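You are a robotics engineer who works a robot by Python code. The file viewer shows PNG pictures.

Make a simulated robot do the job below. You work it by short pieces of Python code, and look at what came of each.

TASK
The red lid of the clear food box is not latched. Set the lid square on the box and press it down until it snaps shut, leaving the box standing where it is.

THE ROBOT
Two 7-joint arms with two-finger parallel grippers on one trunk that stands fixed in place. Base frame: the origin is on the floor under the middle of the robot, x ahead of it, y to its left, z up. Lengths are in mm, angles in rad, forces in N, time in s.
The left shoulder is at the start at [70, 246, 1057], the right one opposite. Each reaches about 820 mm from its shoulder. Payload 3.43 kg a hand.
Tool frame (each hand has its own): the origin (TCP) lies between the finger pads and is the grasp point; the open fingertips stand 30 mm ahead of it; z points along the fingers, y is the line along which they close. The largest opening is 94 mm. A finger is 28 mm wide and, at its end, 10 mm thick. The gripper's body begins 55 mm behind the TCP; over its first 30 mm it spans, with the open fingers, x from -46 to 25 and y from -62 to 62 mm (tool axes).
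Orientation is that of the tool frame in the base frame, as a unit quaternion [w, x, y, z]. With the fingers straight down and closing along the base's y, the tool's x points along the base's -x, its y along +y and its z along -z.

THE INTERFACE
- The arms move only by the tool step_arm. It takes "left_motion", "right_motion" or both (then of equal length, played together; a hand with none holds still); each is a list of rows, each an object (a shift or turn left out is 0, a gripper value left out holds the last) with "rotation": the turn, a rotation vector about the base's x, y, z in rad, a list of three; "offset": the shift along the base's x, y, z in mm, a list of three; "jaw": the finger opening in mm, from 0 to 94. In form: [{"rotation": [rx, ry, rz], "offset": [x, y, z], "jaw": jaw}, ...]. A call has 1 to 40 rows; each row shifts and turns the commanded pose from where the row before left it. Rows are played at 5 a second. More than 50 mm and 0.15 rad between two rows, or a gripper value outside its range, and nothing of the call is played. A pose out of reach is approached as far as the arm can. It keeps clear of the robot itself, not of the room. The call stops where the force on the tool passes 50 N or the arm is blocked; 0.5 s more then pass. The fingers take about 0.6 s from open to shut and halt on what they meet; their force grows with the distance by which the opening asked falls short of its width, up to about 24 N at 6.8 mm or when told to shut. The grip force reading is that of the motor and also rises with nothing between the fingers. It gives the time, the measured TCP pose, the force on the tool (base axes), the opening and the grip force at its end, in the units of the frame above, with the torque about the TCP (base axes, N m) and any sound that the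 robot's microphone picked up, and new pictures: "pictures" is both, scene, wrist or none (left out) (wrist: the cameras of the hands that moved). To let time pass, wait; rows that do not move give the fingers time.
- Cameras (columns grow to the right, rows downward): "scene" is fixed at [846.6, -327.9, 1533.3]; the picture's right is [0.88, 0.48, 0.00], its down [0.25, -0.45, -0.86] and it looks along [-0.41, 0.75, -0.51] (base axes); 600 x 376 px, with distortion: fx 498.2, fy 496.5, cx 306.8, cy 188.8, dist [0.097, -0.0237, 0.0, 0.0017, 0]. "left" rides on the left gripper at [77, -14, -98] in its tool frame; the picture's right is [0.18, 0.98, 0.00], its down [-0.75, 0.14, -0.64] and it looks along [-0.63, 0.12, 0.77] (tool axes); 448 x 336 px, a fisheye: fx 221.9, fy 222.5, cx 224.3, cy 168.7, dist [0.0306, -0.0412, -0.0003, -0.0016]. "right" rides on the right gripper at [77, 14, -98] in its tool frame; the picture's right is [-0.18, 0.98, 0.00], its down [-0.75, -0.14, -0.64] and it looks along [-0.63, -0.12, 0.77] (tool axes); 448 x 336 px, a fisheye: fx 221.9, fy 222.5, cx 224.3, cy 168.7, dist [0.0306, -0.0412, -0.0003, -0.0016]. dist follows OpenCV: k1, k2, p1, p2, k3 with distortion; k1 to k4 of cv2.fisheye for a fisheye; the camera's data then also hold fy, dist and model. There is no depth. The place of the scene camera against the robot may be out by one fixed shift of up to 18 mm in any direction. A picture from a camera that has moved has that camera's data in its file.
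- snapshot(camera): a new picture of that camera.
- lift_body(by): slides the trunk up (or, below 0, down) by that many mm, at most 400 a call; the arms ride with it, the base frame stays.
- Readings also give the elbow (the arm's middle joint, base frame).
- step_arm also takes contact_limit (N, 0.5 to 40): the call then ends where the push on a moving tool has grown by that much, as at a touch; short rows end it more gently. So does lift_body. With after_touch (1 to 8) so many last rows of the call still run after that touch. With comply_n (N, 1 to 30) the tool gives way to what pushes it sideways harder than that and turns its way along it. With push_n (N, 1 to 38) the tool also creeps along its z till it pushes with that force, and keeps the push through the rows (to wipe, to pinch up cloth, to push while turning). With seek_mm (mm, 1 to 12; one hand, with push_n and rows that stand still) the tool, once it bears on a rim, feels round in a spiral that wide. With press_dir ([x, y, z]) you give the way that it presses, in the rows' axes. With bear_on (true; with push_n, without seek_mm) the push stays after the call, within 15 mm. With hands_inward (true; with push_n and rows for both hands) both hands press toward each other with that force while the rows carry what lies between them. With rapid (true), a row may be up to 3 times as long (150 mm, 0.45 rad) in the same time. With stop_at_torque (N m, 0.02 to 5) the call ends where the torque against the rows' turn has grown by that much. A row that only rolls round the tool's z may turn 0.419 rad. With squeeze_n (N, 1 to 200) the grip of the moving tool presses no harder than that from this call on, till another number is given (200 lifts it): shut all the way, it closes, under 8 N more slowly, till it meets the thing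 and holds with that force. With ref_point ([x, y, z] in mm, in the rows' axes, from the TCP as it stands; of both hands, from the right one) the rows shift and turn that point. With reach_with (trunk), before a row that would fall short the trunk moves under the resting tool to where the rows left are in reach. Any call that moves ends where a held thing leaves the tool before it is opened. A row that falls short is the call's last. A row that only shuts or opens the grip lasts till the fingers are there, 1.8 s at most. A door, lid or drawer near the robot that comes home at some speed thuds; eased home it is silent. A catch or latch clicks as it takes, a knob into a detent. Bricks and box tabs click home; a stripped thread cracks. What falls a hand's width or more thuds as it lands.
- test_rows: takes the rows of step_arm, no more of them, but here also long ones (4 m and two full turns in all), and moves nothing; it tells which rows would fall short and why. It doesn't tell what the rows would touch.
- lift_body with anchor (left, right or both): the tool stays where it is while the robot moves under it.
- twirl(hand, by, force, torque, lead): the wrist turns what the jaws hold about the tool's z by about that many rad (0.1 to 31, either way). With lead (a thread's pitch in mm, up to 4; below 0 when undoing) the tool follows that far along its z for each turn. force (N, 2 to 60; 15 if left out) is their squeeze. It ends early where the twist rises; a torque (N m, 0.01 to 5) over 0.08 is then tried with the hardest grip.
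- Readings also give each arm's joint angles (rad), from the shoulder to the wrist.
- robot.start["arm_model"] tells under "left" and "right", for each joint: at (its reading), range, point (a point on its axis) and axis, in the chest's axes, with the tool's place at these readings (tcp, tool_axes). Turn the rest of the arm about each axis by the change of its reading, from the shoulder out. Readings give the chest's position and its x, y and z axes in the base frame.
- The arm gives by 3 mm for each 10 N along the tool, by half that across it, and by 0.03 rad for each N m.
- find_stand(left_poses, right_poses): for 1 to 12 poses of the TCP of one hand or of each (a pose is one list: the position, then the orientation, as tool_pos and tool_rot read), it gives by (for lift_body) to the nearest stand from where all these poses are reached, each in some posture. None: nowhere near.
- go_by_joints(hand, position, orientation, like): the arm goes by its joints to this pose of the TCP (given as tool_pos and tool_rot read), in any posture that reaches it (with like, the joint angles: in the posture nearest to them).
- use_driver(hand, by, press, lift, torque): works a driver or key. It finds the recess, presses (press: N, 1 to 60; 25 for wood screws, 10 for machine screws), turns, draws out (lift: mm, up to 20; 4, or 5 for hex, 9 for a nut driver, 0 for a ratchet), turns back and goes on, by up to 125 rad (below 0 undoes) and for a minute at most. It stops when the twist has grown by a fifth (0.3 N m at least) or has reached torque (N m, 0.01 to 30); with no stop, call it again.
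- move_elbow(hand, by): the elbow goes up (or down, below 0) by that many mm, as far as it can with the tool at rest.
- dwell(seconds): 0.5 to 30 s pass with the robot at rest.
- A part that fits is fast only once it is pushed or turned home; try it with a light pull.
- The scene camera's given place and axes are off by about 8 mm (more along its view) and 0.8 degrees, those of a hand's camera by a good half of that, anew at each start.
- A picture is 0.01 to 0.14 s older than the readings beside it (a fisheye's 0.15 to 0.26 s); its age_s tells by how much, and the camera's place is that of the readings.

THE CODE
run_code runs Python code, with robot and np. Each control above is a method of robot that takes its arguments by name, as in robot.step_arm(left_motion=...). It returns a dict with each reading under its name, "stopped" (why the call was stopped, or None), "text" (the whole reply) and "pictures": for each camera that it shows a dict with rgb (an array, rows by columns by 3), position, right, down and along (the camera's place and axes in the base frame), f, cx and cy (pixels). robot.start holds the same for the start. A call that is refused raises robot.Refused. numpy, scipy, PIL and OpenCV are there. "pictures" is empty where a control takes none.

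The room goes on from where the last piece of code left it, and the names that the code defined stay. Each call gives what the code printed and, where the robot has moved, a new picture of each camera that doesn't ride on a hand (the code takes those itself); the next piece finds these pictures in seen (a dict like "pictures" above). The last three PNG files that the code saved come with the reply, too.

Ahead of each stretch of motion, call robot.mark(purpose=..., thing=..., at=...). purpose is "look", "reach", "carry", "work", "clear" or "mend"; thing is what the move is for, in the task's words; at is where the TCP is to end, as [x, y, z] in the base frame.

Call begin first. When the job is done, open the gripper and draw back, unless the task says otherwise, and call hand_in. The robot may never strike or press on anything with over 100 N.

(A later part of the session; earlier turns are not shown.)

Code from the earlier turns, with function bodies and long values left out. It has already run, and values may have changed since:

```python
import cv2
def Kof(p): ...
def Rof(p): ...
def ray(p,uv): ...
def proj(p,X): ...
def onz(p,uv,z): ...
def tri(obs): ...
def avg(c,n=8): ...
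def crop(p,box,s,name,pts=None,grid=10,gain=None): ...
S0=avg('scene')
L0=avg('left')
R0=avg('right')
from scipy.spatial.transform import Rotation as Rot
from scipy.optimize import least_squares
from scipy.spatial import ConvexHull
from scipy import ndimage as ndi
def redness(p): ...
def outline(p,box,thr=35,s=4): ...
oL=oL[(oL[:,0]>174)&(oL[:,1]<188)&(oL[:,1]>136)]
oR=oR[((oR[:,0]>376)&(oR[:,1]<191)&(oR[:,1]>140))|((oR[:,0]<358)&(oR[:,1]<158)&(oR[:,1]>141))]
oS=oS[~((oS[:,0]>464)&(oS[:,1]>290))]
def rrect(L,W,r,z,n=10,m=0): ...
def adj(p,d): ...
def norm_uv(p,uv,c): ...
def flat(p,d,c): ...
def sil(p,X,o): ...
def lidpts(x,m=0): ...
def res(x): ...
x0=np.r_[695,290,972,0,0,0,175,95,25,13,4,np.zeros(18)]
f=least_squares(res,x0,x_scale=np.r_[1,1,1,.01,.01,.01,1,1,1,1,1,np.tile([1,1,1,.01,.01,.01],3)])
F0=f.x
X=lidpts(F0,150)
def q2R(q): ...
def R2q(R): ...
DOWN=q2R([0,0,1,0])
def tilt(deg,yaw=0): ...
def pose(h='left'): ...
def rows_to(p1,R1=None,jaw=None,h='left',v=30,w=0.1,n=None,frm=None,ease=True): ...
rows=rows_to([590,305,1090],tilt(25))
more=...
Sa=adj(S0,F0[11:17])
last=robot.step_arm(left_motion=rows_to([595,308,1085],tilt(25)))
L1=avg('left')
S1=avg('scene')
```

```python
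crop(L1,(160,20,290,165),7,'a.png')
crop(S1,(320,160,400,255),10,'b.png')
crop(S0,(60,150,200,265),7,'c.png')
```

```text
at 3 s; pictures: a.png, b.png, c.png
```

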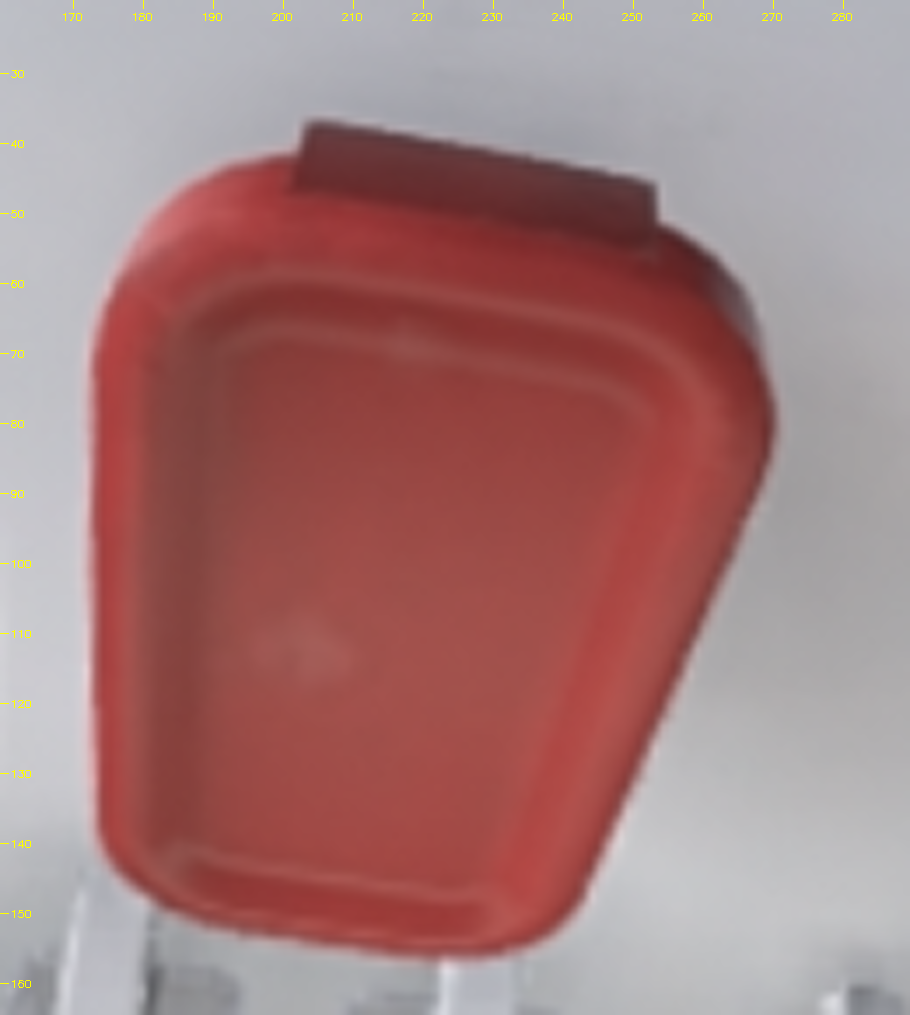

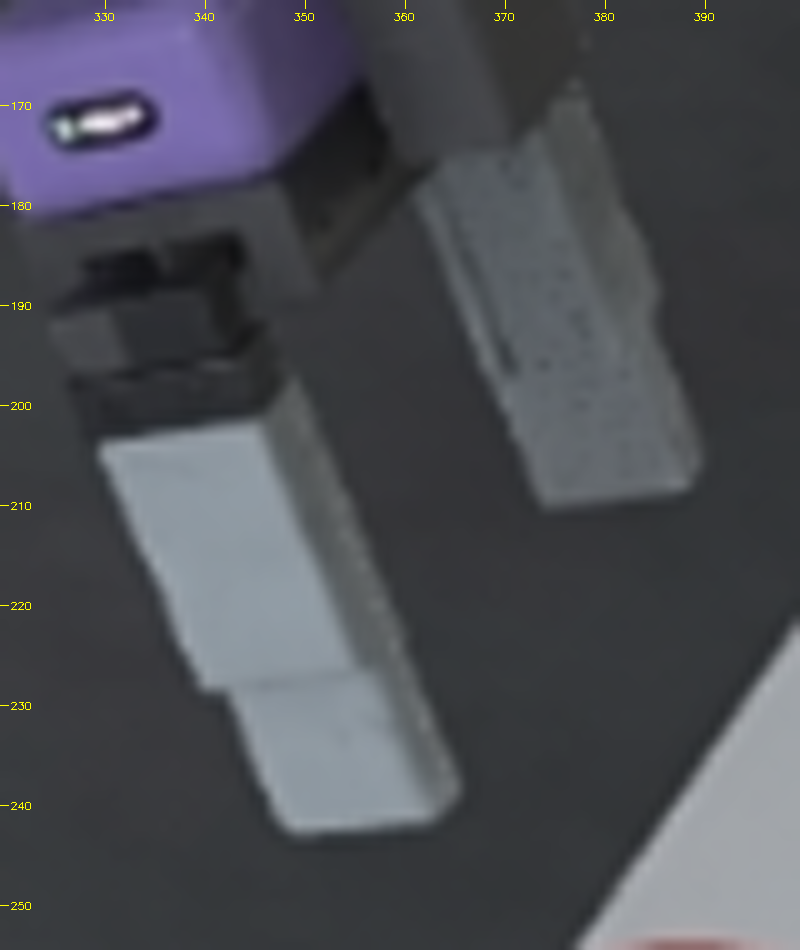

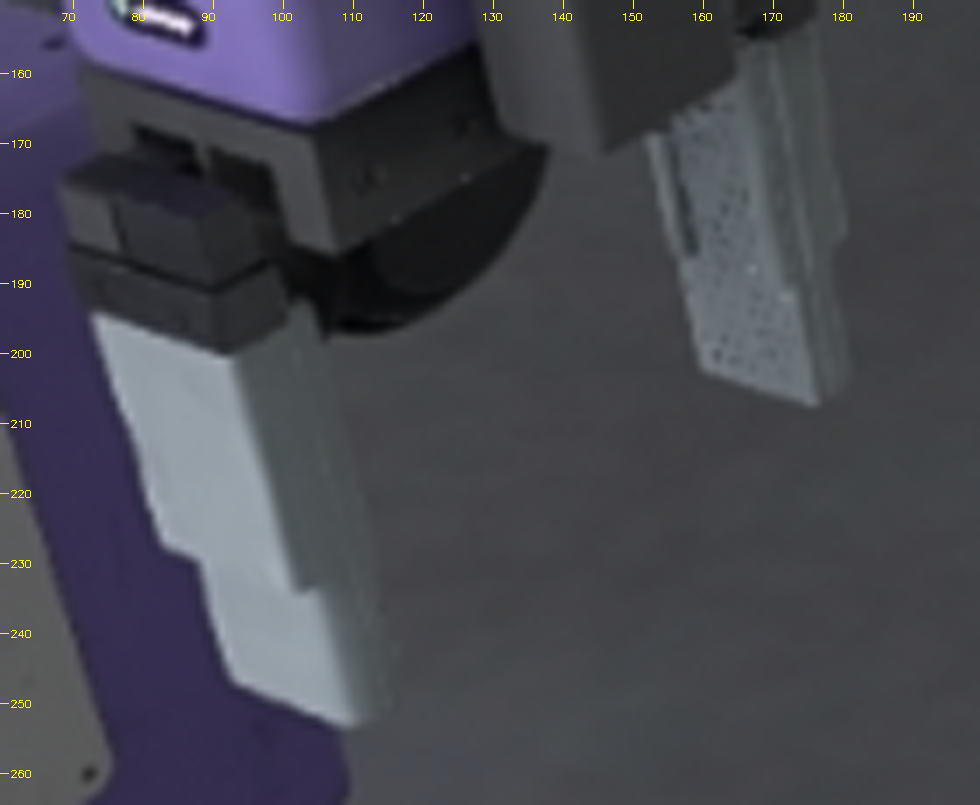

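```python
def adjc(p,d):
    R=Rof(p); return adj(p,np.r_[d[:3]@R,d[3:]@R])
def outline2(p,box,s=4,thr=0.5):
    # half-way edge in the green channel between lid and background
    x0,y0,x1,y1=box
    a=p['rgb'][y0:y1,x0:x1].astype(float); m=redness(p)[y0:y1,x0:x1]>28
    m=ndi.binary_fill_holes(m); lab,n=ndi.label(m); m=lab==(1+np.argmax(ndi.sum(m,lab,range(1,n+1))))
    inn=ndi.binary_erosion(m,iterations=2); out=~ndi.binary_dilation(m,iterations=2)
    ii=ndi.distance_transform_edt(~inn,return_indices=True)[1]; oo=ndi.distance_transform_edt(~out,return_indices=True)[1]
    Fg=a[ii[0],ii[1]];Bg=a[oo[0],oo[1]]
    al=np.clip(((a-Bg)*(Fg-Bg)).sum(2)/(((Fg-Bg)**2).sum(2)+1e-6),0,1); al[inn]=1; al[out]=0
    r=cv2.resize(al,None,fx=s,fy=s,interpolation=cv2.INTER_LINEAR)
    cs,_=cv2.findContours((r>thr).astype(np.uint8),cv2.RETR_EXTERNAL,cv2.CHAIN_APPROX_NONE)
    c=max(cs,key=cv2.contourArea).reshape(-1,2).astype(float)
    return ((c+.5)/s-.5+[x0,y0])[::6]
oS=outline2(S0,(350,240,500,355),thr=.45); oL=outline2(L0,(125,115,205,200),thr=.45); oR=outline2(R0,(330,120,410,210),thr=.45); oL1=outline2(L1,(160,20,290,165),thr=.45)
oL=oL[(oL[:,0]>174)&(oL[:,1]<188)&(oL[:,1]>136)]
oR=oR[((oR[:,0]>376)&(oR[:,1]<191)&(oR[:,1]>140))|((oR[:,0]<358)&(oR[:,1]<158)&(oR[:,1]>141))]
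oS=oS[~((oS[:,0]>464)&(oS[:,1]>290))]
oL1=oL1[~((oL1[:,0]>199)&(oL1[:,0]<256)&(oL1[:,1]<60))]
pL1=pose('left'); pR0=pose('right')
def tp(P_,v): return P_[0]+P_[1].apply(v)
names='x y z rx ry rz L W r h sx sy sz tx tw tz0 tz1 fw ft e'.split()
def lidpts(x,m=0):
    L,W,r,h=x[6:10];e=x[19]
    X=np.vstack([rrect(L-2*e,W-2*e,r-e,0,m=m),rrect(L-.6*e,W-.6*e,r-.3*e,-.3*e,m=m),rrect(L,W,r,-e,m=m),rrect(L,W,r,-h,m=m)])
    return Rot.from_rotvec(x[3:6]).apply(X)+x[:3]
def lp(x,v): return Rot.from_rotvec(x[3:6]).apply(v)+x[:3]
def res1(x):
    X=lidpts(x);out=[];N=20
    dS,dL,dR=x[N:N+6],x[N+6:N+12],x[N+12:N+18]
    s,l0,l1,r0=adjc(S0,dS),adjc(L0,dL),adjc(L1,dL),adjc(R0,dR)
    spot=lp(x,x[10:13]);tx,tw,tz0,tz1,fw,ft=x[13:19]
    for q,o,uv in[(s,oS,(415,285)),(l0,oL,(153.5,169)),(r0,oR,(362.5,174)),(l1,oL1,(204,113))]:
        out+=[sil(q,X,o)/1.2,(proj(q,spot)[0]-uv)/1.0]
    def pt(q,X,uv,sg=.6): out.append((proj(q,X)[0]-uv)/sg)
    pt(l1,lp(x,[-tx,-tw,tz1]),(203.3,36.6));pt(l1,lp(x,[-tx,tw,tz1]),(253.3,45.7))
    pt(l1,lp(x,[-tx,-tw,tz0]),(201.3,46.5),1);pt(l1,lp(x,[-tx,tw,tz0]),(253.5,55.5),1)
    pt(r0,lp(x,[-tx,-tw,tz1]),(359,138.2));pt(r0,lp(x,[-tx,tw,tz1]),(377.3,136));pt(l0,lp(x,[-tx,tw,tz1]),(173.3,133.0))
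    pt(s,lp(x,[tx,-tw,tz1]),(467.3,317),1)
    pt(s,tp(pL1,[fw,47,30]),(373.8,210.3));pt(s,tp(pL1,[-fw,47,30]),(388.7,208.5))
    pt(s,tp(pL1,[fw,-47-ft,30]),(348.3,243));pt(s,tp(pL1,[-fw,-47-ft,30]),(363,241.6));pt(s,tp(pL1,[-fw,-47,30]),(365.7,238.5))
    pt(s,tp(pR0,[fw,47,30]),(160,202.5),1.2);pt(s,tp(pR0,[-fw,47,30]),(176.5,207.5),1.2)
    pt(s,tp(pR0,[fw,-47-ft,30]),(93,247),1.2);pt(s,tp(pR0,[-fw,-47-ft,30]),(110.5,253.5),1.2)
    pt(l1,tp(pL1,[fw,-47,30]),(159,96),1.5);pt(l1,tp(pL1,[-fw,-47,30]),(158,133),2)
    pt(l1,tp(pL1,[fw,47,30]),(305,122),1.5);pt(l1,tp(pL1,[-fw,47,30]),(291.7,153),1.5)
    out+=[dS[:3]/10,dS[3:]/.012,dL[:3]/3,dL[3:]/.006,dR[:3]/3,dR[3:]/.006,[(x[19]-5)/2]]
    return np.concatenate(out)
x0=np.r_[F0[:10],0,-12,-8,87,25,-12,-24,12,8,5,np.zeros(18)]
f=least_squares(res1,x0,x_scale='jac');F1=f.x;sd=np.sqrt(np.diag(np.linalg.inv(f.jac.T@f.jac)))
for n,v,s_ in zip(names,F1,sd):print(n,round(v,3),round(s_,3))
print(F1[20:].reshape(3,6),f.cost); print(f.fun[-62:].round(1))
dS,dL=F1[20:26],F1[26:32]
Sa=adjc(S0,dS);X=lidpts(F1,150)
crop(S0,(350,240,500,355),7,'a.png',[(proj(Sa,X),(0,255,0))])
crop(L1,(140,20,330,175),5,'b.png',[(proj(adjc(L1,dL),X),(0,255,0)),(proj(adjc(L1,dL),[tp(pL1,[a*F1[17],b*47,30]) for a in(1,-1) for b in (1,-1)]),(255,255,0))])
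for z in (950,955,960,965,970):
    print(z,onz(Sa,[(466.5,317),(480.5,295),(477,310),(462,322),(450,320)],z).round(1).tolist())
for z in (890,900,910):
    print(z,onz(Sa,[(385,316),(445,339),(460,341),(466,333),(298,375),(400,220)],z).round(1).tolist())
```

```text
x 693.904 0.671
y 299.104 0.663
z 982.818 1.193
rx 0.006 0.01
ry -0.086 0.007
rz -0.001 0.003
L 171.799 1.327
W 97.744 0.714
r 32.411 1.245
h 15.822 1.332
sx 0.538 1.205
sy -11.616 0.944
sz -3.808 1.671
tx 85.134 0.825
tw 24.681 0.361
tz0 -6.309 2.206
tz1 -26.013 1.653
fw 13.551 0.37
ft 10.615 1.034
e 3.14 1.508
[[-1.321  4.15   8.924 -0.001 -0.005  0.009]
 [-1.685  4.521  3.214 -0.007 -0.005 -0.001]
 [ 0.823  0.077 -1.284 -0.001  0.003  0.   ]] 20.48081633874386
[-0.2  0.2  0.  -0.4  0.3 -1.  -0.6  0.1  0.2  0.4 -0.5 -0.3 -0.4 -0.2
  0.2 -0.2 -0.1  0.1 -0.  -1.2 -0.1 -0.1  0.1  0.4  0.2  0.4 -0.8 -0.1
 -0.1 -0.2  0.2  0.  -0.2  0.1  0.2  1.   0.3  0.7  0.  -0.9 -0.3 -1.1
  0.4 -0.1  0.4  0.9 -0.1 -0.5  0.8 -0.6  1.5  1.1 -1.2 -0.8 -0.2  0.3
  0.  -0.4 -0.1  0.5  0.1 -0.9]
950 [[778.6, 288.9, 950.0], [786.5, 348.7, 950.0], [789.1, 311.8, 950.0], [775.2, 275.2, 950.0], [758.4, 270.4, 950.0]]
955 [[779.1, 283.6, 955.0], [787.0, 342.8, 955.0], [789.6, 306.3, 955.0], [775.8, 270.0, 955.0], [759.1, 265.2, 955.0]]
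960 [[779.7, 278.2, 960.0], [787.5, 337.0, 960.0], [790.0, 300.8, 960.0], [776.3, 264.8, 960.0], [759.9, 260.1, 960.0]]
965 [[780.3, 272.9, 965.0], [787.9, 331.2, 965.0], [790.5, 295.2, 965.0], [776.9, 259.6, 965.0], [760.6, 254.9, 965.0]]
970 [[780.8, 267.6, 970.0], [788.4, 325.3, 970.0], [791.0, 289.7, 970.0], [777.5, 254.3, 970.0], [761.3, 249.7, 970.0]]
890 [[650.8, 287.8, 890.0], [753.4, 287.3, 890.0], [775.3, 294.9, 890.0], [779.6, 316.6, 890.0], [579.2, 111.6, 890.0], [574.4, 576.6, 890.0]]
900 [[653.8, 278.1, 900.0], [754.9, 277.7, 900.0], [776.4, 285.2, 900.0], [780.6, 306.5, 900.0], [583.3, 104.7, 900.0], [578.6, 562.4, 900.0]]
910 [[656.9, 268.5, 910.0], [756.3, 268.0, 910.0], [777.4, 275.5, 910.0], [781.6, 296.4, 910.0], [587.5, 97.8, 910.0], [582.9, 548.2, 910.0]]
at 3 s; pictures: a.png, b.png
```

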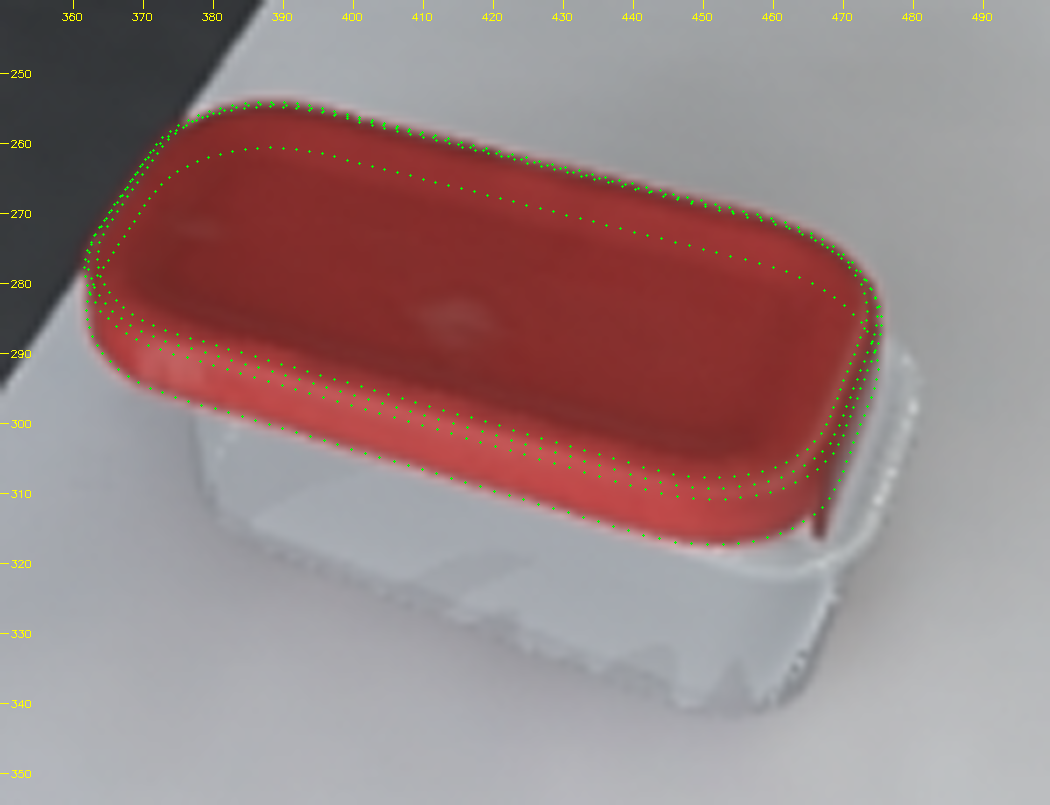

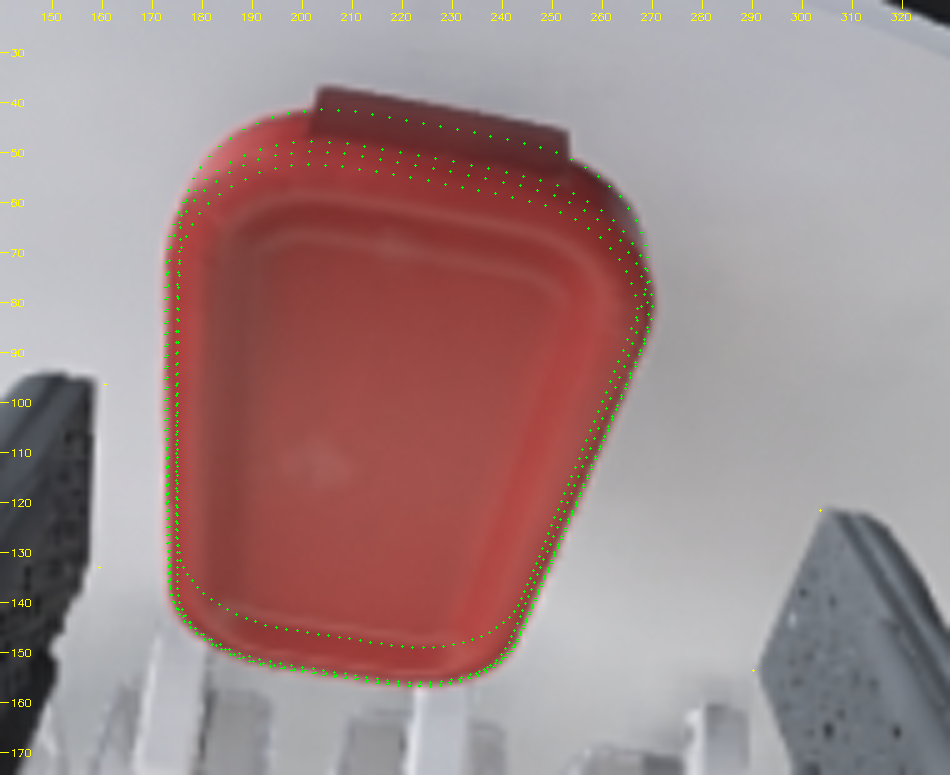

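```python
robot.mark(purpose='reach',thing='red lid',at=[574,300,1012])
last=robot.step_arm(left_motion=rows_to([574,300,1012],tilt(25),v=25))
print(last['text'])
L2=avg('left');S2=avg('scene');pL2=pose()
crop(L2,(0,0,448,336),2,'a.png',grid=0)
crop(L2,(150,60,300,200),6,'b.png')
crop(L2,(150,60,300,140),7,'c.png',gain=(140,210))
```

```text
time_s: 4.8
left_tool_pos: [576.1, 298.7, 1012.1]
left_tool_rot: [0.217, 0.0, 0.976, 0.001]
left_ft_force: [-0.2, -0.2, 0.6]
left_wrist_torque: [0.04, -0.02, -0.02]
left_gripper_width: 93.9
left_finger_force: 0.1
left_joint angles: [1.29, 0.951, 2.292, 1.749, 0.449, 2.152, 3.014]
left_elbow: [255.0, 470.5, 1024.6]
right_tool_pos: [424.3, 12.5, 1209.4]
right_tool_rot: [0.0, 0.001, 1.0, 0.0]
right_ft_force: [-0.5, -0.7, -0.4]
right_wrist_torque: [0.0, 0.02, -0.02]
right_gripper_width: 94.0
right_finger_force: 0.0
right_joint angles: [2.354, 0.133, 1.55, 1.15, 1.281, 2.515, -2.995]
right_elbow: [278.5, -256.1, 1261.3]
left joints allow a turn about the tool's z of: [6.283, -0.175]
trunk travel left (down, up): [-637.0, 203.0]
chest position: [1.3, 0.5, 1057.4]
chest axes: [[1.0, 0.0, -0.0002], [0.0, 1.0, -0.0001], [0.0002, 0.0001, 1.0]]
at 5 s; pictures: scene, a.png, b.png, c.png
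```

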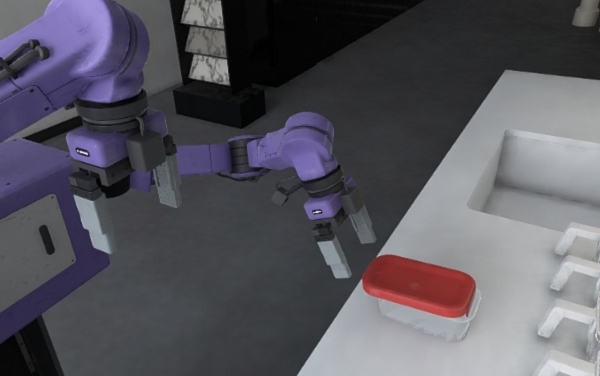

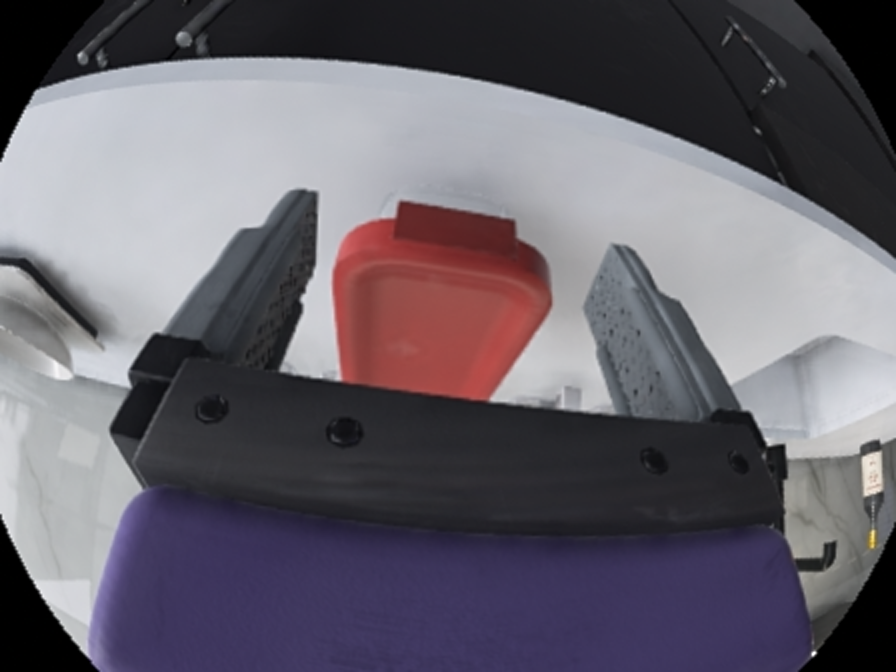

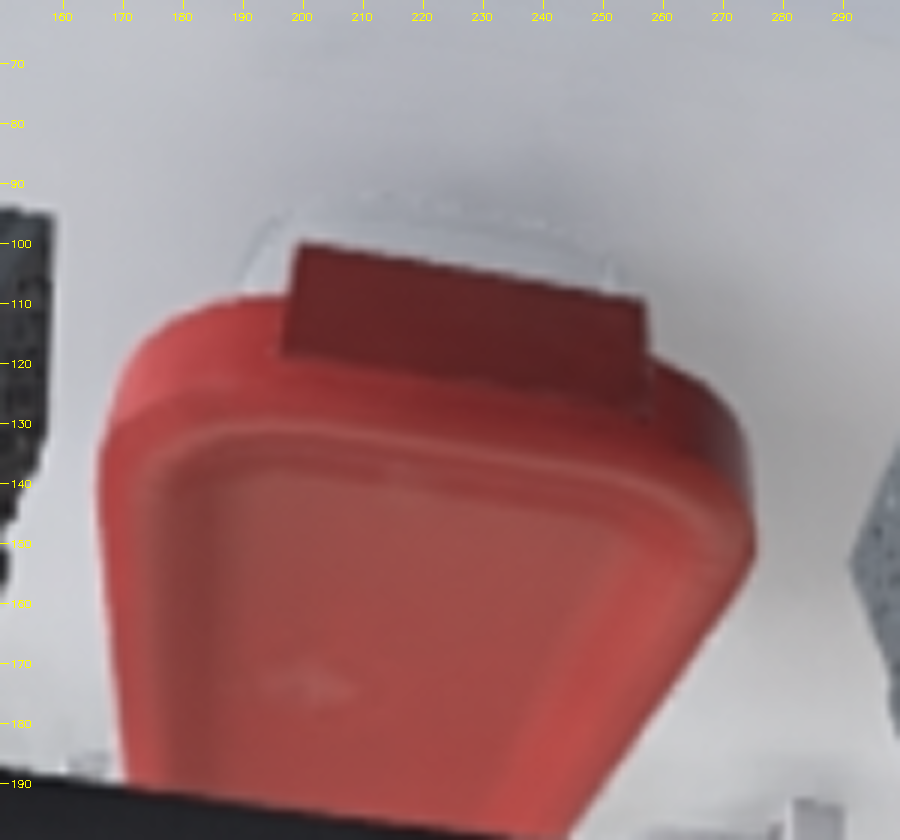

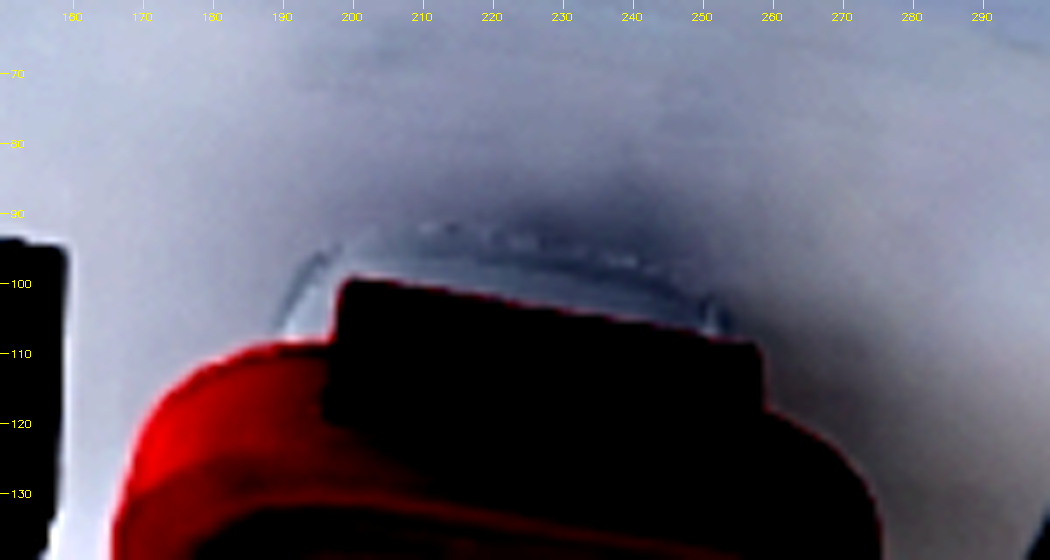

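```python
oL2=outline2(L2,(150,85,290,205),thr=.45)
oL2=oL2[~((oL2[:,0]>194)&(oL2[:,0]<261)&(oL2[:,1]<125))&(oL2[:,1]<186)]
def res2(x):
    l2=adjc(L2,x[26:32]);tx,tw,tz0,tz1=x[13:17]
    out=[res1(x),sil(l2,lidpts(x),oL2)/1.2]
    for X,uv in[(x[10:13],(202,173.5)),([-tx,-tw,tz1],(198.8,99.3)),([-tx,tw,tz1],(257.3,109.2)),([-tx,-tw,tz0],(196.2,118.5)),([-tx,tw,tz0],(258.3,129))]:
        out.append((proj(l2,lp(x,X))[0]-uv)/.8)
    return np.concatenate(out)
f=least_squares(res2,F1,x_scale='jac');F2=f.x;sd=np.sqrt(np.diag(np.linalg.inv(f.jac.T@f.jac)))
print([(n,round(float(v),3)) for n,v in zip(names,F2)]);print(F2[20:].reshape(3,6),f.cost,f.fun[-10:])
dS,dL=F2[20:26],F2[26:32];Sa=adjc(S0,dS);l2=adjc(L2,dL)
for z in (895,900,905,910,915):
    print(z,'edge',onz(Sa,[(298,375),(386.5,240)],z).round(1).tolist(),onz(l2,[(150,39),(224,49),(300,69)],z).round(1).tolist())
    print('   foot',onz(l2,[(189.5,106),(195,97),(223,93.5),(250,102),(253,107)],z).round(1).tolist())
    print('   foot S',onz(Sa,[(380,312),(385,316),(445,339),(460,341),(466,333)],z).round(1).tolist())
print(lp(F2,[[-F2[13],0,F2[15]],[-F2[13],0,F2[16]],[F2[13],0,F2[16]],[F2[6]/2,0,-F2[9]]]))
Sb=avg('scene',24)
crop(Sb,(435,270,495,345),13,'a.png',gain=(40,215))
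crop(L2,(100,10,320,90),5,'b.png')
```

```text
[('x', 693.609), ('y', 300.987), ('z', 979.055), ('rx', 0.001), ('ry', -0.093), ('rz', -0.003), ('L', 172.742), ('W', 99.355), ('r', 32.074), ('h', 15.49), ('sx', 0.614), ('sy', -11.967), ('sz', -3.682), ('tx', 85.607), ('tw', 25.379), ('tz0', -3.99), ('tz1', -26.083), ('fw', 13.637), ('ft', 12.127), ('e', 1.349)]
[[ 0.725  4.599  4.851 -0.001 -0.009  0.01 ]
 [-2.708  7.048  0.712  0.004  0.004  0.009]
 [-0.791 -1.414 -2.444  0.     0.005 -0.002]] 62.47757240012118 [ 0.04   0.682 -0.097  1.011 -0.855  0.81  -1.289  0.308 -0.824 -0.314]
895 edge [[581.7, 105.9, 895.0], [576.9, 484.9, 895.0]] [[587.0, 220.2, 895.0], [589.0, 290.5, 895.0], [592.0, 367.7, 895.0]]
   foot [[678.7, 262.7, 895.0], [661.3, 268.4, 895.0], [648.6, 299.4, 895.0], [654.7, 332.3, 895.0], [662.2, 338.0, 895.0]]
   foot S [[641.8, 285.7, 895.0], [652.7, 281.0, 895.0], [754.8, 280.6, 895.0], [776.6, 288.2, 895.0], [780.8, 309.7, 895.0]]
900 edge [[583.8, 102.5, 900.0], [579.0, 478.5, 900.0]] [[583.7, 222.0, 900.0], [585.6, 290.3, 900.0], [588.5, 365.4, 900.0]]
   foot [[672.8, 263.2, 900.0], [655.9, 268.8, 900.0], [643.6, 298.9, 900.0], [649.5, 330.9, 900.0], [656.8, 336.4, 900.0]]
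   foot S [[643.4, 280.8, 900.0], [654.3, 276.2, 900.0], [755.6, 275.8, 900.0], [777.1, 283.3, 900.0], [781.3, 304.7, 900.0]]
905 edge [[585.9, 99.0, 905.0], [581.1, 472.1, 905.0]] [[580.4, 223.7, 905.0], [582.3, 290.1, 905.0], [585.1, 363.0, 905.0]]
   foot [[667.0, 263.8, 905.0], [650.5, 269.3, 905.0], [638.6, 298.5, 905.0], [644.3, 329.5, 905.0], [651.4, 334.9, 905.0]]
   foot S [[645.0, 276.0, 905.0], [655.8, 271.4, 905.0], [756.3, 271.0, 905.0], [777.7, 278.5, 905.0], [781.8, 299.6, 905.0]]
910 edge [[588.0, 95.6, 910.0], [583.3, 465.6, 910.0]] [[577.1, 225.5, 910.0], [578.9, 289.9, 910.0], [581.7, 360.7, 910.0]]
   foot [[661.1, 264.4, 910.0], [645.2, 269.7, 910.0], [633.6, 298.0, 910.0], [639.1, 328.1, 910.0], [646.0, 333.4, 910.0]]
   foot S [[646.7, 271.2, 910.0], [657.3, 266.6, 910.0], [757.0, 266.2, 910.0], [778.2, 273.6, 910.0], [782.3, 294.6, 910.0]]
915 edge [[590.1, 92.2, 915.0], [585.4, 459.2, 915.0]] [[573.8, 227.2, 915.0], [575.6, 289.7, 915.0], [578.2, 358.3, 915.0]]
   foot [[655.3, 264.9, 915.0], [639.8, 270.1, 915.0], [628.5, 297.6, 915.0], [633.9, 326.8, 915.0], [640.6, 331.8, 915.0]]
   foot S [[648.3, 266.3, 915.0], [658.9, 261.8, 915.0], [757.7, 261.4, 915.0], [778.8, 268.8, 915.0], [782.9, 289.6, 915.0]]
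[[608.744 301.218 967.12 ]
 [610.799 301.239 945.123]
 [781.271 300.787 961.048]
 [781.046 300.774 971.665]]
at 5 s; pictures: a.png, b.png
```

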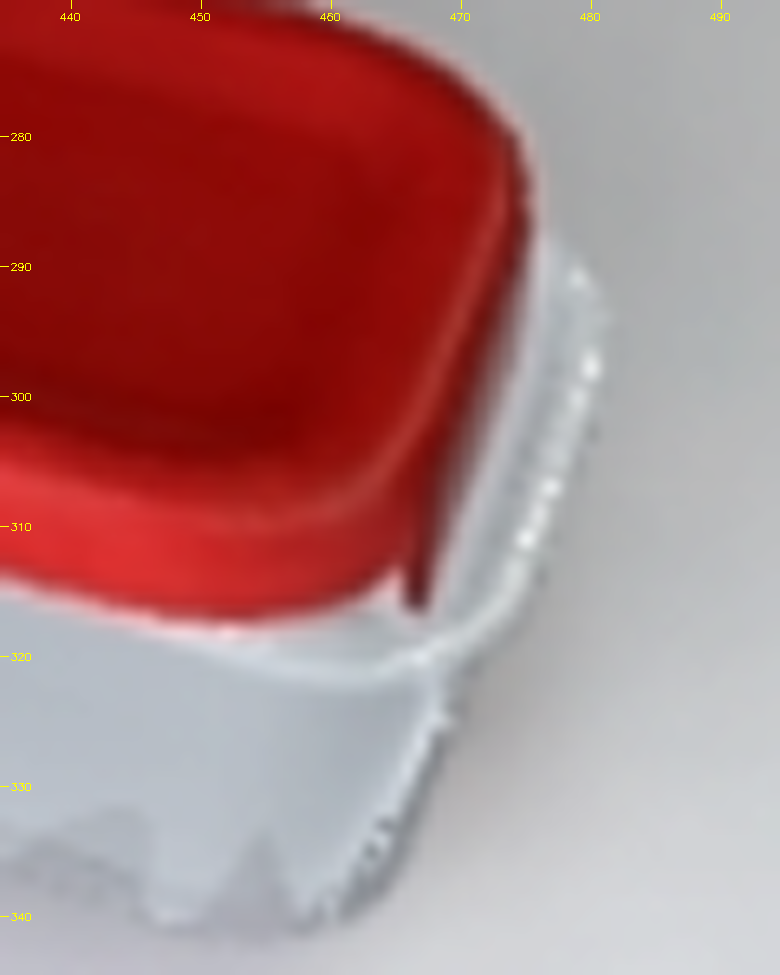

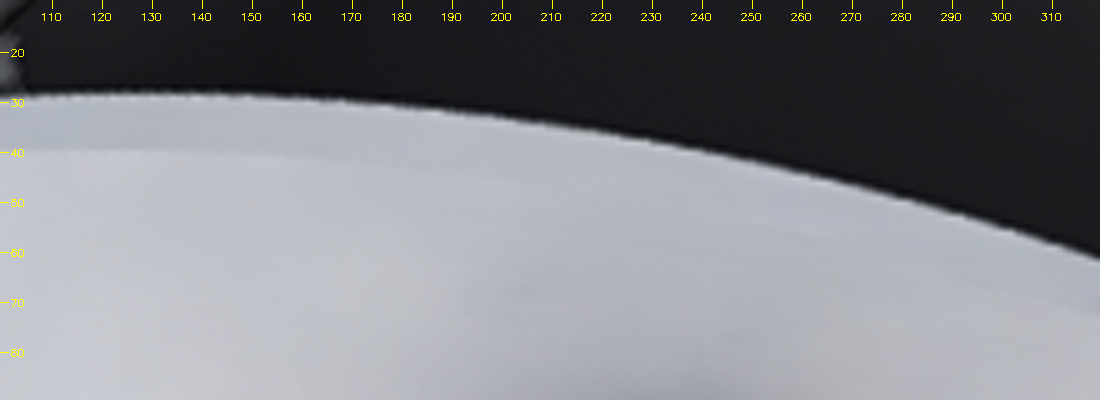

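```python
robot.mark(purpose='reach',thing='red lid',at=[578,300,987])
last=robot.step_arm(left_motion=rows_to([578,300,987],tilt(25),jaw=22,n=5))
print(last['left_tool_pos'],last['left_ft_force'],last['left_gripper_width'])
robot.mark(purpose='work',thing='red lid',at=[592,300,987])
last=robot.step_arm(left_motion=rows_to([592,300,987],n=7,ease=False),contact_limit=5)
print(last['text'])
L3=avg('left');S3=avg('scene',16);pL3=pose()
crop(L3,(130,60,320,210),5,'a.png')
crop(S3,(330,230,500,355),6,'b.png')
crop(Sb,(330,230,500,355),6,'c.png')
```

```text
[576.1, 301.2, 986.9] [0.6, 0.3, 0.4] 21.9
time_s: 7.9
left_tool_pos: [592.9, 299.7, 987.4]
left_tool_rot: [0.217, 0.0, 0.976, 0.0]
left_ft_force: [-0.2, -0.6, 0.0]
left_wrist_torque: [-0.01, 0.01, -0.01]
left_gripper_width: 21.9
left_finger_force: 0.0
left_joint angles: [1.211, 0.904, 2.33, 1.702, 0.405, 2.105, 3.005]
left_elbow: [263.5, 462.7, 1005.5]
right_tool_pos: [424.3, 12.6, 1209.4]
right_tool_rot: [0.0, 0.001, 1.0, 0.0]
right_ft_force: [0.4, 0.2, -0.2]
right_wrist_torque: [0.01, 0.01, -0.01]
right_gripper_width: 94.0
right_finger_force: 0.1
right_joint angles: [2.353, 0.134, 1.55, 1.152, 1.281, 2.513, -2.991]
right_elbow: [277.6, -256.7, 1262.1]
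left joints allow a turn about the tool's z of: [6.283, -0.175]
trunk travel left (down, up): [-637.0, 203.0]
chest position: [1.3, 0.5, 1057.9]
chest axes: [[1.0, 0.0, -0.0002], [0.0, 1.0, -0.0002], [0.0002, 0.0002, 1.0]]
at 8 s; pictures: scene, a.png, b.png, c.png
```

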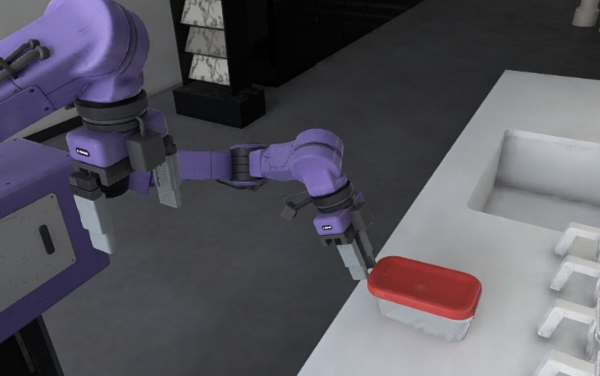

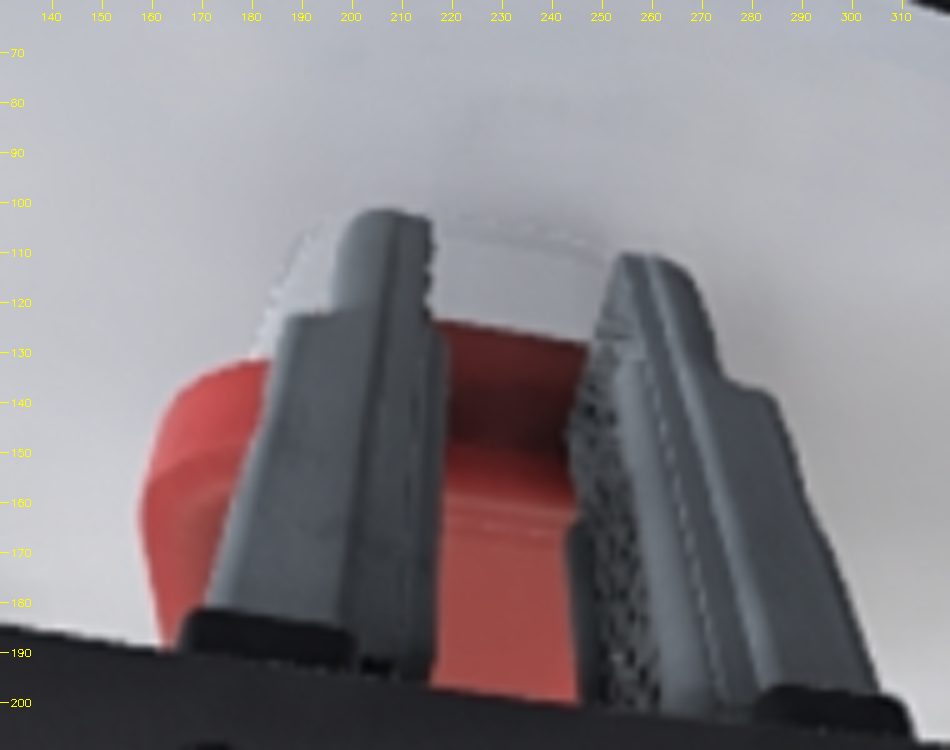

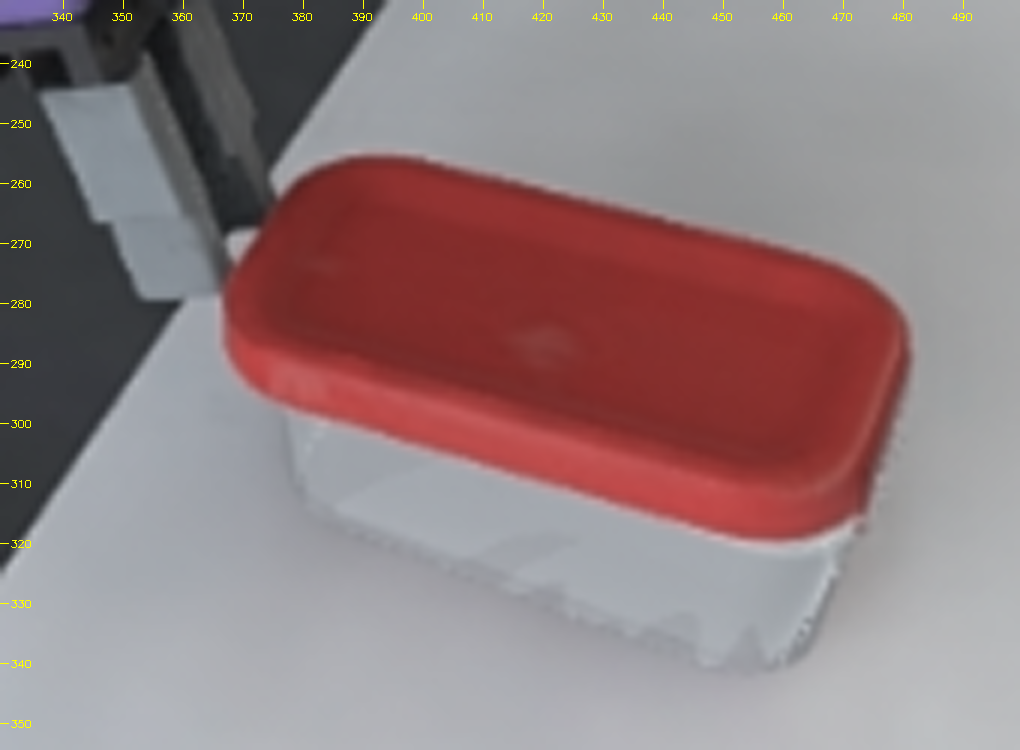

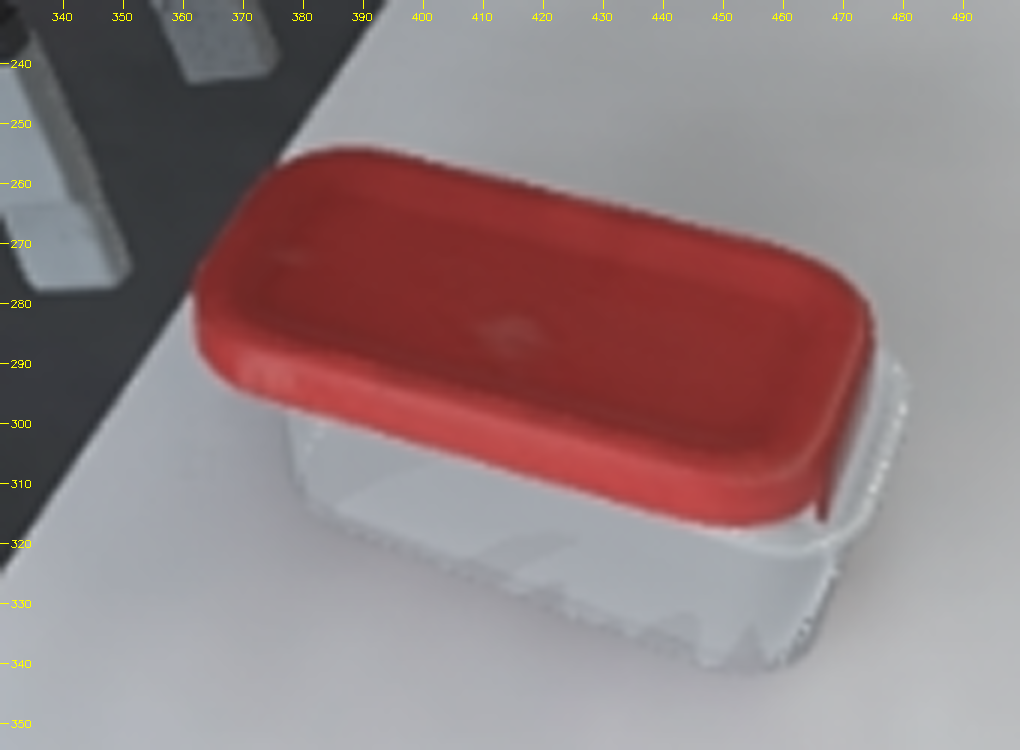

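```python
def fitlid(S,x0,keep=None,Ls=()):
    o=outline2(S,(345,235,505,355),thr=.45)
    if keep is not None:o=o[keep(o)]
    s=adjc(S,dS)
    def r(v):
        x=F2.copy();x[:6]=v
        X=lidpts(x)
        return np.concatenate([sil(s,X,o),[(v[1]-x0[1])/2,v[3]/.02]]+[sil(adjc(l,dL),X,ol) for l,ol in Ls])
    f=least_squares(r,x0[:6],x_scale=[1,1,1,.01,.01,.01],loss='soft_l1',f_scale=.5)
    return f.x,f.cost
print(fitlid(Sb,F2),fitlid(S3,F2))
robot.mark(purpose='work',thing='red lid',at=[598.5,300,987])
last=robot.step_arm(left_motion=[{'offset':[1.4,0,0]}]*4,contact_limit=5)
print(last['text'])
L4=avg('left');S4=avg('scene',16);pL4=pose()
print(fitlid(S4,F2))
crop(L4,(130,60,320,210),5,'a.png')
crop(S4,(330,230,500,355),6,'b.png')
```

```text
(array([693.889, 302.01 , 978.307,  -0.009,  -0.073,   0.017]), np.float64(5.637407229934665)) (array([702.212, 303.193, 977.569,  -0.006,  -0.082,   0.001]), np.float64(3.76618567873043))
time_s: 9.1
left_tool_pos: [598.7, 301.0, 987.7]
left_tool_rot: [0.217, -0.001, 0.976, 0.0]
left_ft_force: [0.2, 0.1, 0.5]
left_wrist_torque: [0.0, 0.01, 0.01]
left_gripper_width: 21.9
left_finger_force: 0.0
left_joint angles: [1.222, 0.892, 2.325, 1.677, 0.401, 2.1, 2.998]
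left_elbow: [264.2, 457.3, 1009.0]
right_tool_pos: [424.3, 12.5, 1209.5]
right_tool_rot: [0.0, 0.001, 1.0, 0.0]
right_ft_force: [0.1, -0.4, -0.2]
right_wrist_torque: [0.01, 0.02, 0.03]
right_gripper_width: 94.0
right_finger_force: 0.0
right_joint angles: [2.353, 0.134, 1.55, 1.152, 1.281, 2.513, -2.991]
right_elbow: [277.6, -256.7, 1262.1]
left joints allow a turn about the tool's z of: [6.283, -0.175]
trunk travel left (down, up): [-637.0, 203.0]
chest position: [1.2, 0.4, 1057.9]
chest axes: [[1.0, 0.0, -0.0001], [0.0, 1.0, -0.0001], [0.0001, 0.0001, 1.0]]
(array([707.665, 303.406, 977.575,  -0.006,  -0.069,   0.013]), np.float64(5.913236957859618))
at 9 s; pictures: scene, a.png, b.png
```

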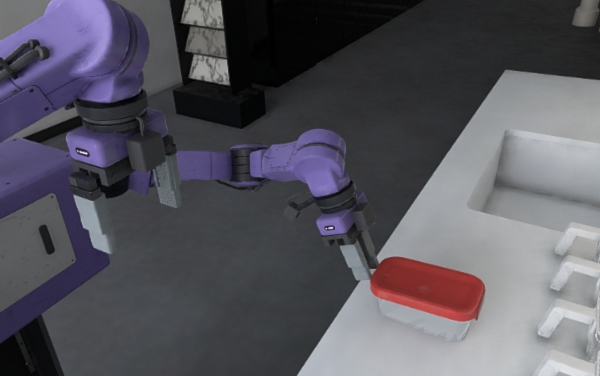

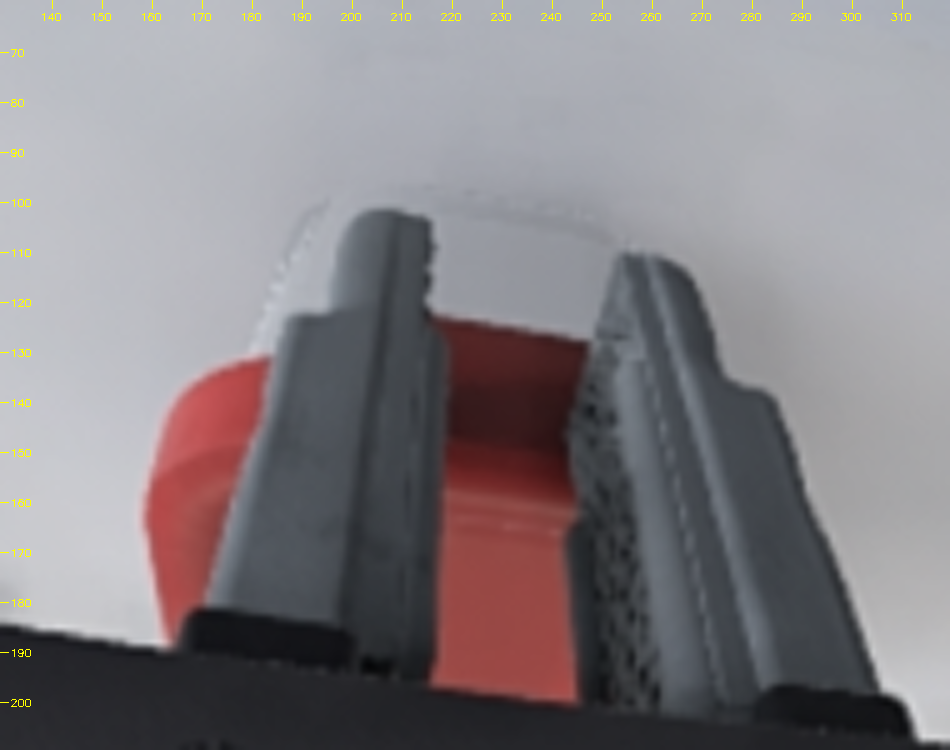

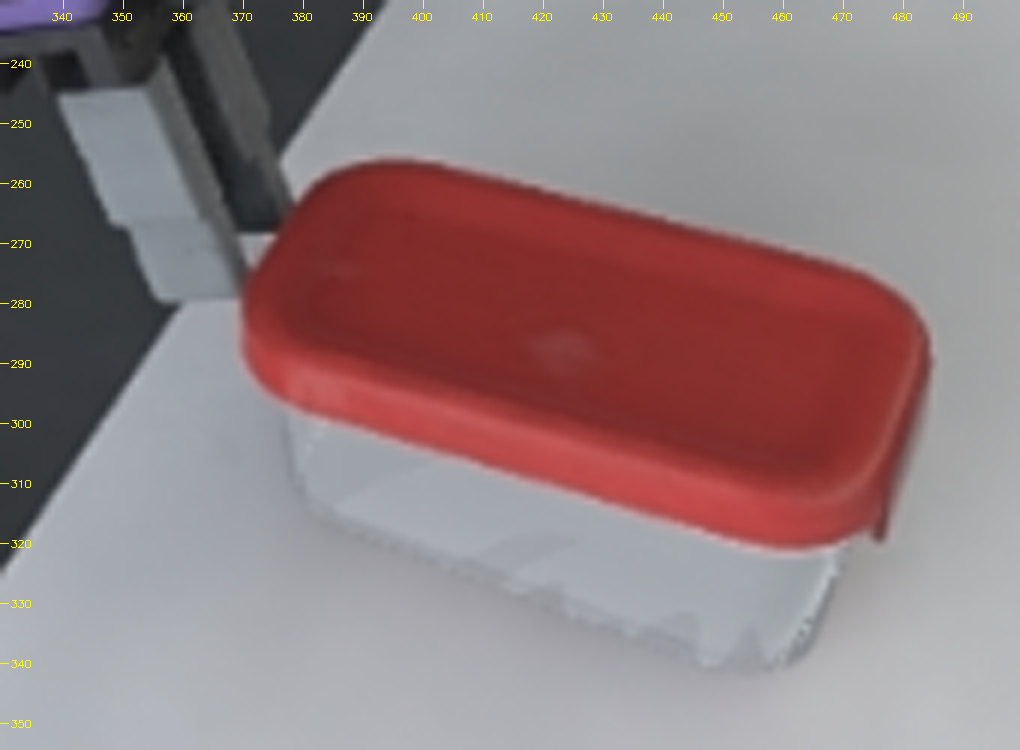

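```python
def boxshift(A,B):
    a=A['rgb'].astype(float).mean(2);b=B['rgb'].astype(float).mean(2)
    m=np.zeros(a.shape,np.uint8);cv2.fillPoly(m,[np.array([(373,306),(440,323),(472,328),(468,346),(440,344),(376,318)])],1)
    ys,xs=np.nonzero(m)
    def r(v): return ndi.map_coordinates(b,[ys+v[1],xs+v[0]],order=3)*v[2]+v[3]+v[4]*(xs-420)+v[5]*(ys-325)-a[ys,xs]
    return least_squares(r,[0.01,0.01,1,0,0,0],diff_step=None).x[:2]
print(boxshift(Sb,S3),boxshift(Sb,S4))
rimS=np.array([(477,287.5),(480,291),(481.3,296),(480,302),(477.8,308),(475.5,314),(472,318.5),(467,321),(461,322.2),(455,321.4),(449,319.8)])
bodyS=np.array([(376.7,300),(377.2,305),(378.5,310),(381,314),(386,317.3),(400,322.8),(420,330),(440,337.5),(450,341),(458,341.5),(463,339),(466.5,333),(468.5,327)])
bodyL2=np.array([(189,107),(191,101.5),(196,95.5),(212,91.5),(225,93),(240,96.3),(250,101.5),(254,107)])
bodyL4=np.array([(180,128),(184,117.5),(188.5,106.5),(194.5,99),(215,96.3),(230,98),(244,101),(252,106)])
def boxpts(v,m=0):
    cx,cy,yaw,zt,Lr,Wr,rr,zb,Lb,Wb,rb,tap,e=v
    R=Rot.from_euler('z',yaw)
    rim=R.apply(rrect(Lr,Wr,rr,zt,m=m))+[cx,cy,0]
    H=zt-zb
    body=R.apply(np.vstack([rrect(Lb-2*e,Wb-2*e,rb-e,zb,m=m),rrect(Lb-.6*e,Wb-.6*e,rb-.3*e,zb+.3*e,m=m),rrect(Lb,Wb,rb,zb+e,m=m),rrect(Lb+2*tap,Wb+2*tap,rb+tap,zt,m=m)]))+[cx,cy,0]
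    return rim,body
for FF in (F1,F2):
    s=adjc(S0,FF[20:26]);l2=adjc(L2,FF[26:32]);l4=adjc(L4,FF[26:32])
    def rb_(v):
        rim,body=boxpts(v)
        return np.concatenate([sil(s,rim,rimS)/.5,sil(s,body,bodyS)/.5,sil(l2,body,bodyL2)/1.2,sil(l4,body,bodyL4)/1.2,[(v[7]-907)/4,(v[4]-v[5]-73.5)/2,(v[8]-v[9]-73.5)/3,(v[12]-6)/3]])
    f=least_squares(rb_,[709,300,0,968,165,92,28,907,145,72,20,6,6],x_scale='jac');B=f.x
    print(B,f.cost,np.sqrt(np.diag(np.linalg.inv(f.jac.T@f.jac)))[:6])
rim,body=boxpts(B,150)
crop(Sb,(350,240,500,355),7,'a.png',[(proj(s,rim),(0,255,0)),(proj(s,body[:450]),(0,0,255))])
crop(S4,(350,240,500,355),7,'b.png',[(proj(s,rim),(0,255,0))])
```

```text
[0.025 0.011] [0.023 0.006]
[709.201 300.906  -0.011 967.32  163.691  93.656  27.346 908.043 146.683
  71.44   23.671   0.462   6.059] 30.809539601143186 [0.384 0.67  0.01  1.009 1.21  1.737]
[709.51  301.307  -0.017 965.642 164.286  93.892  27.08  906.461 146.884
  71.54   22.779   0.476   5.404] 33.812601561579626 [0.381 0.639 0.01  1.01  1.228 1.768]
at 9 s; pictures: a.png, b.png
```

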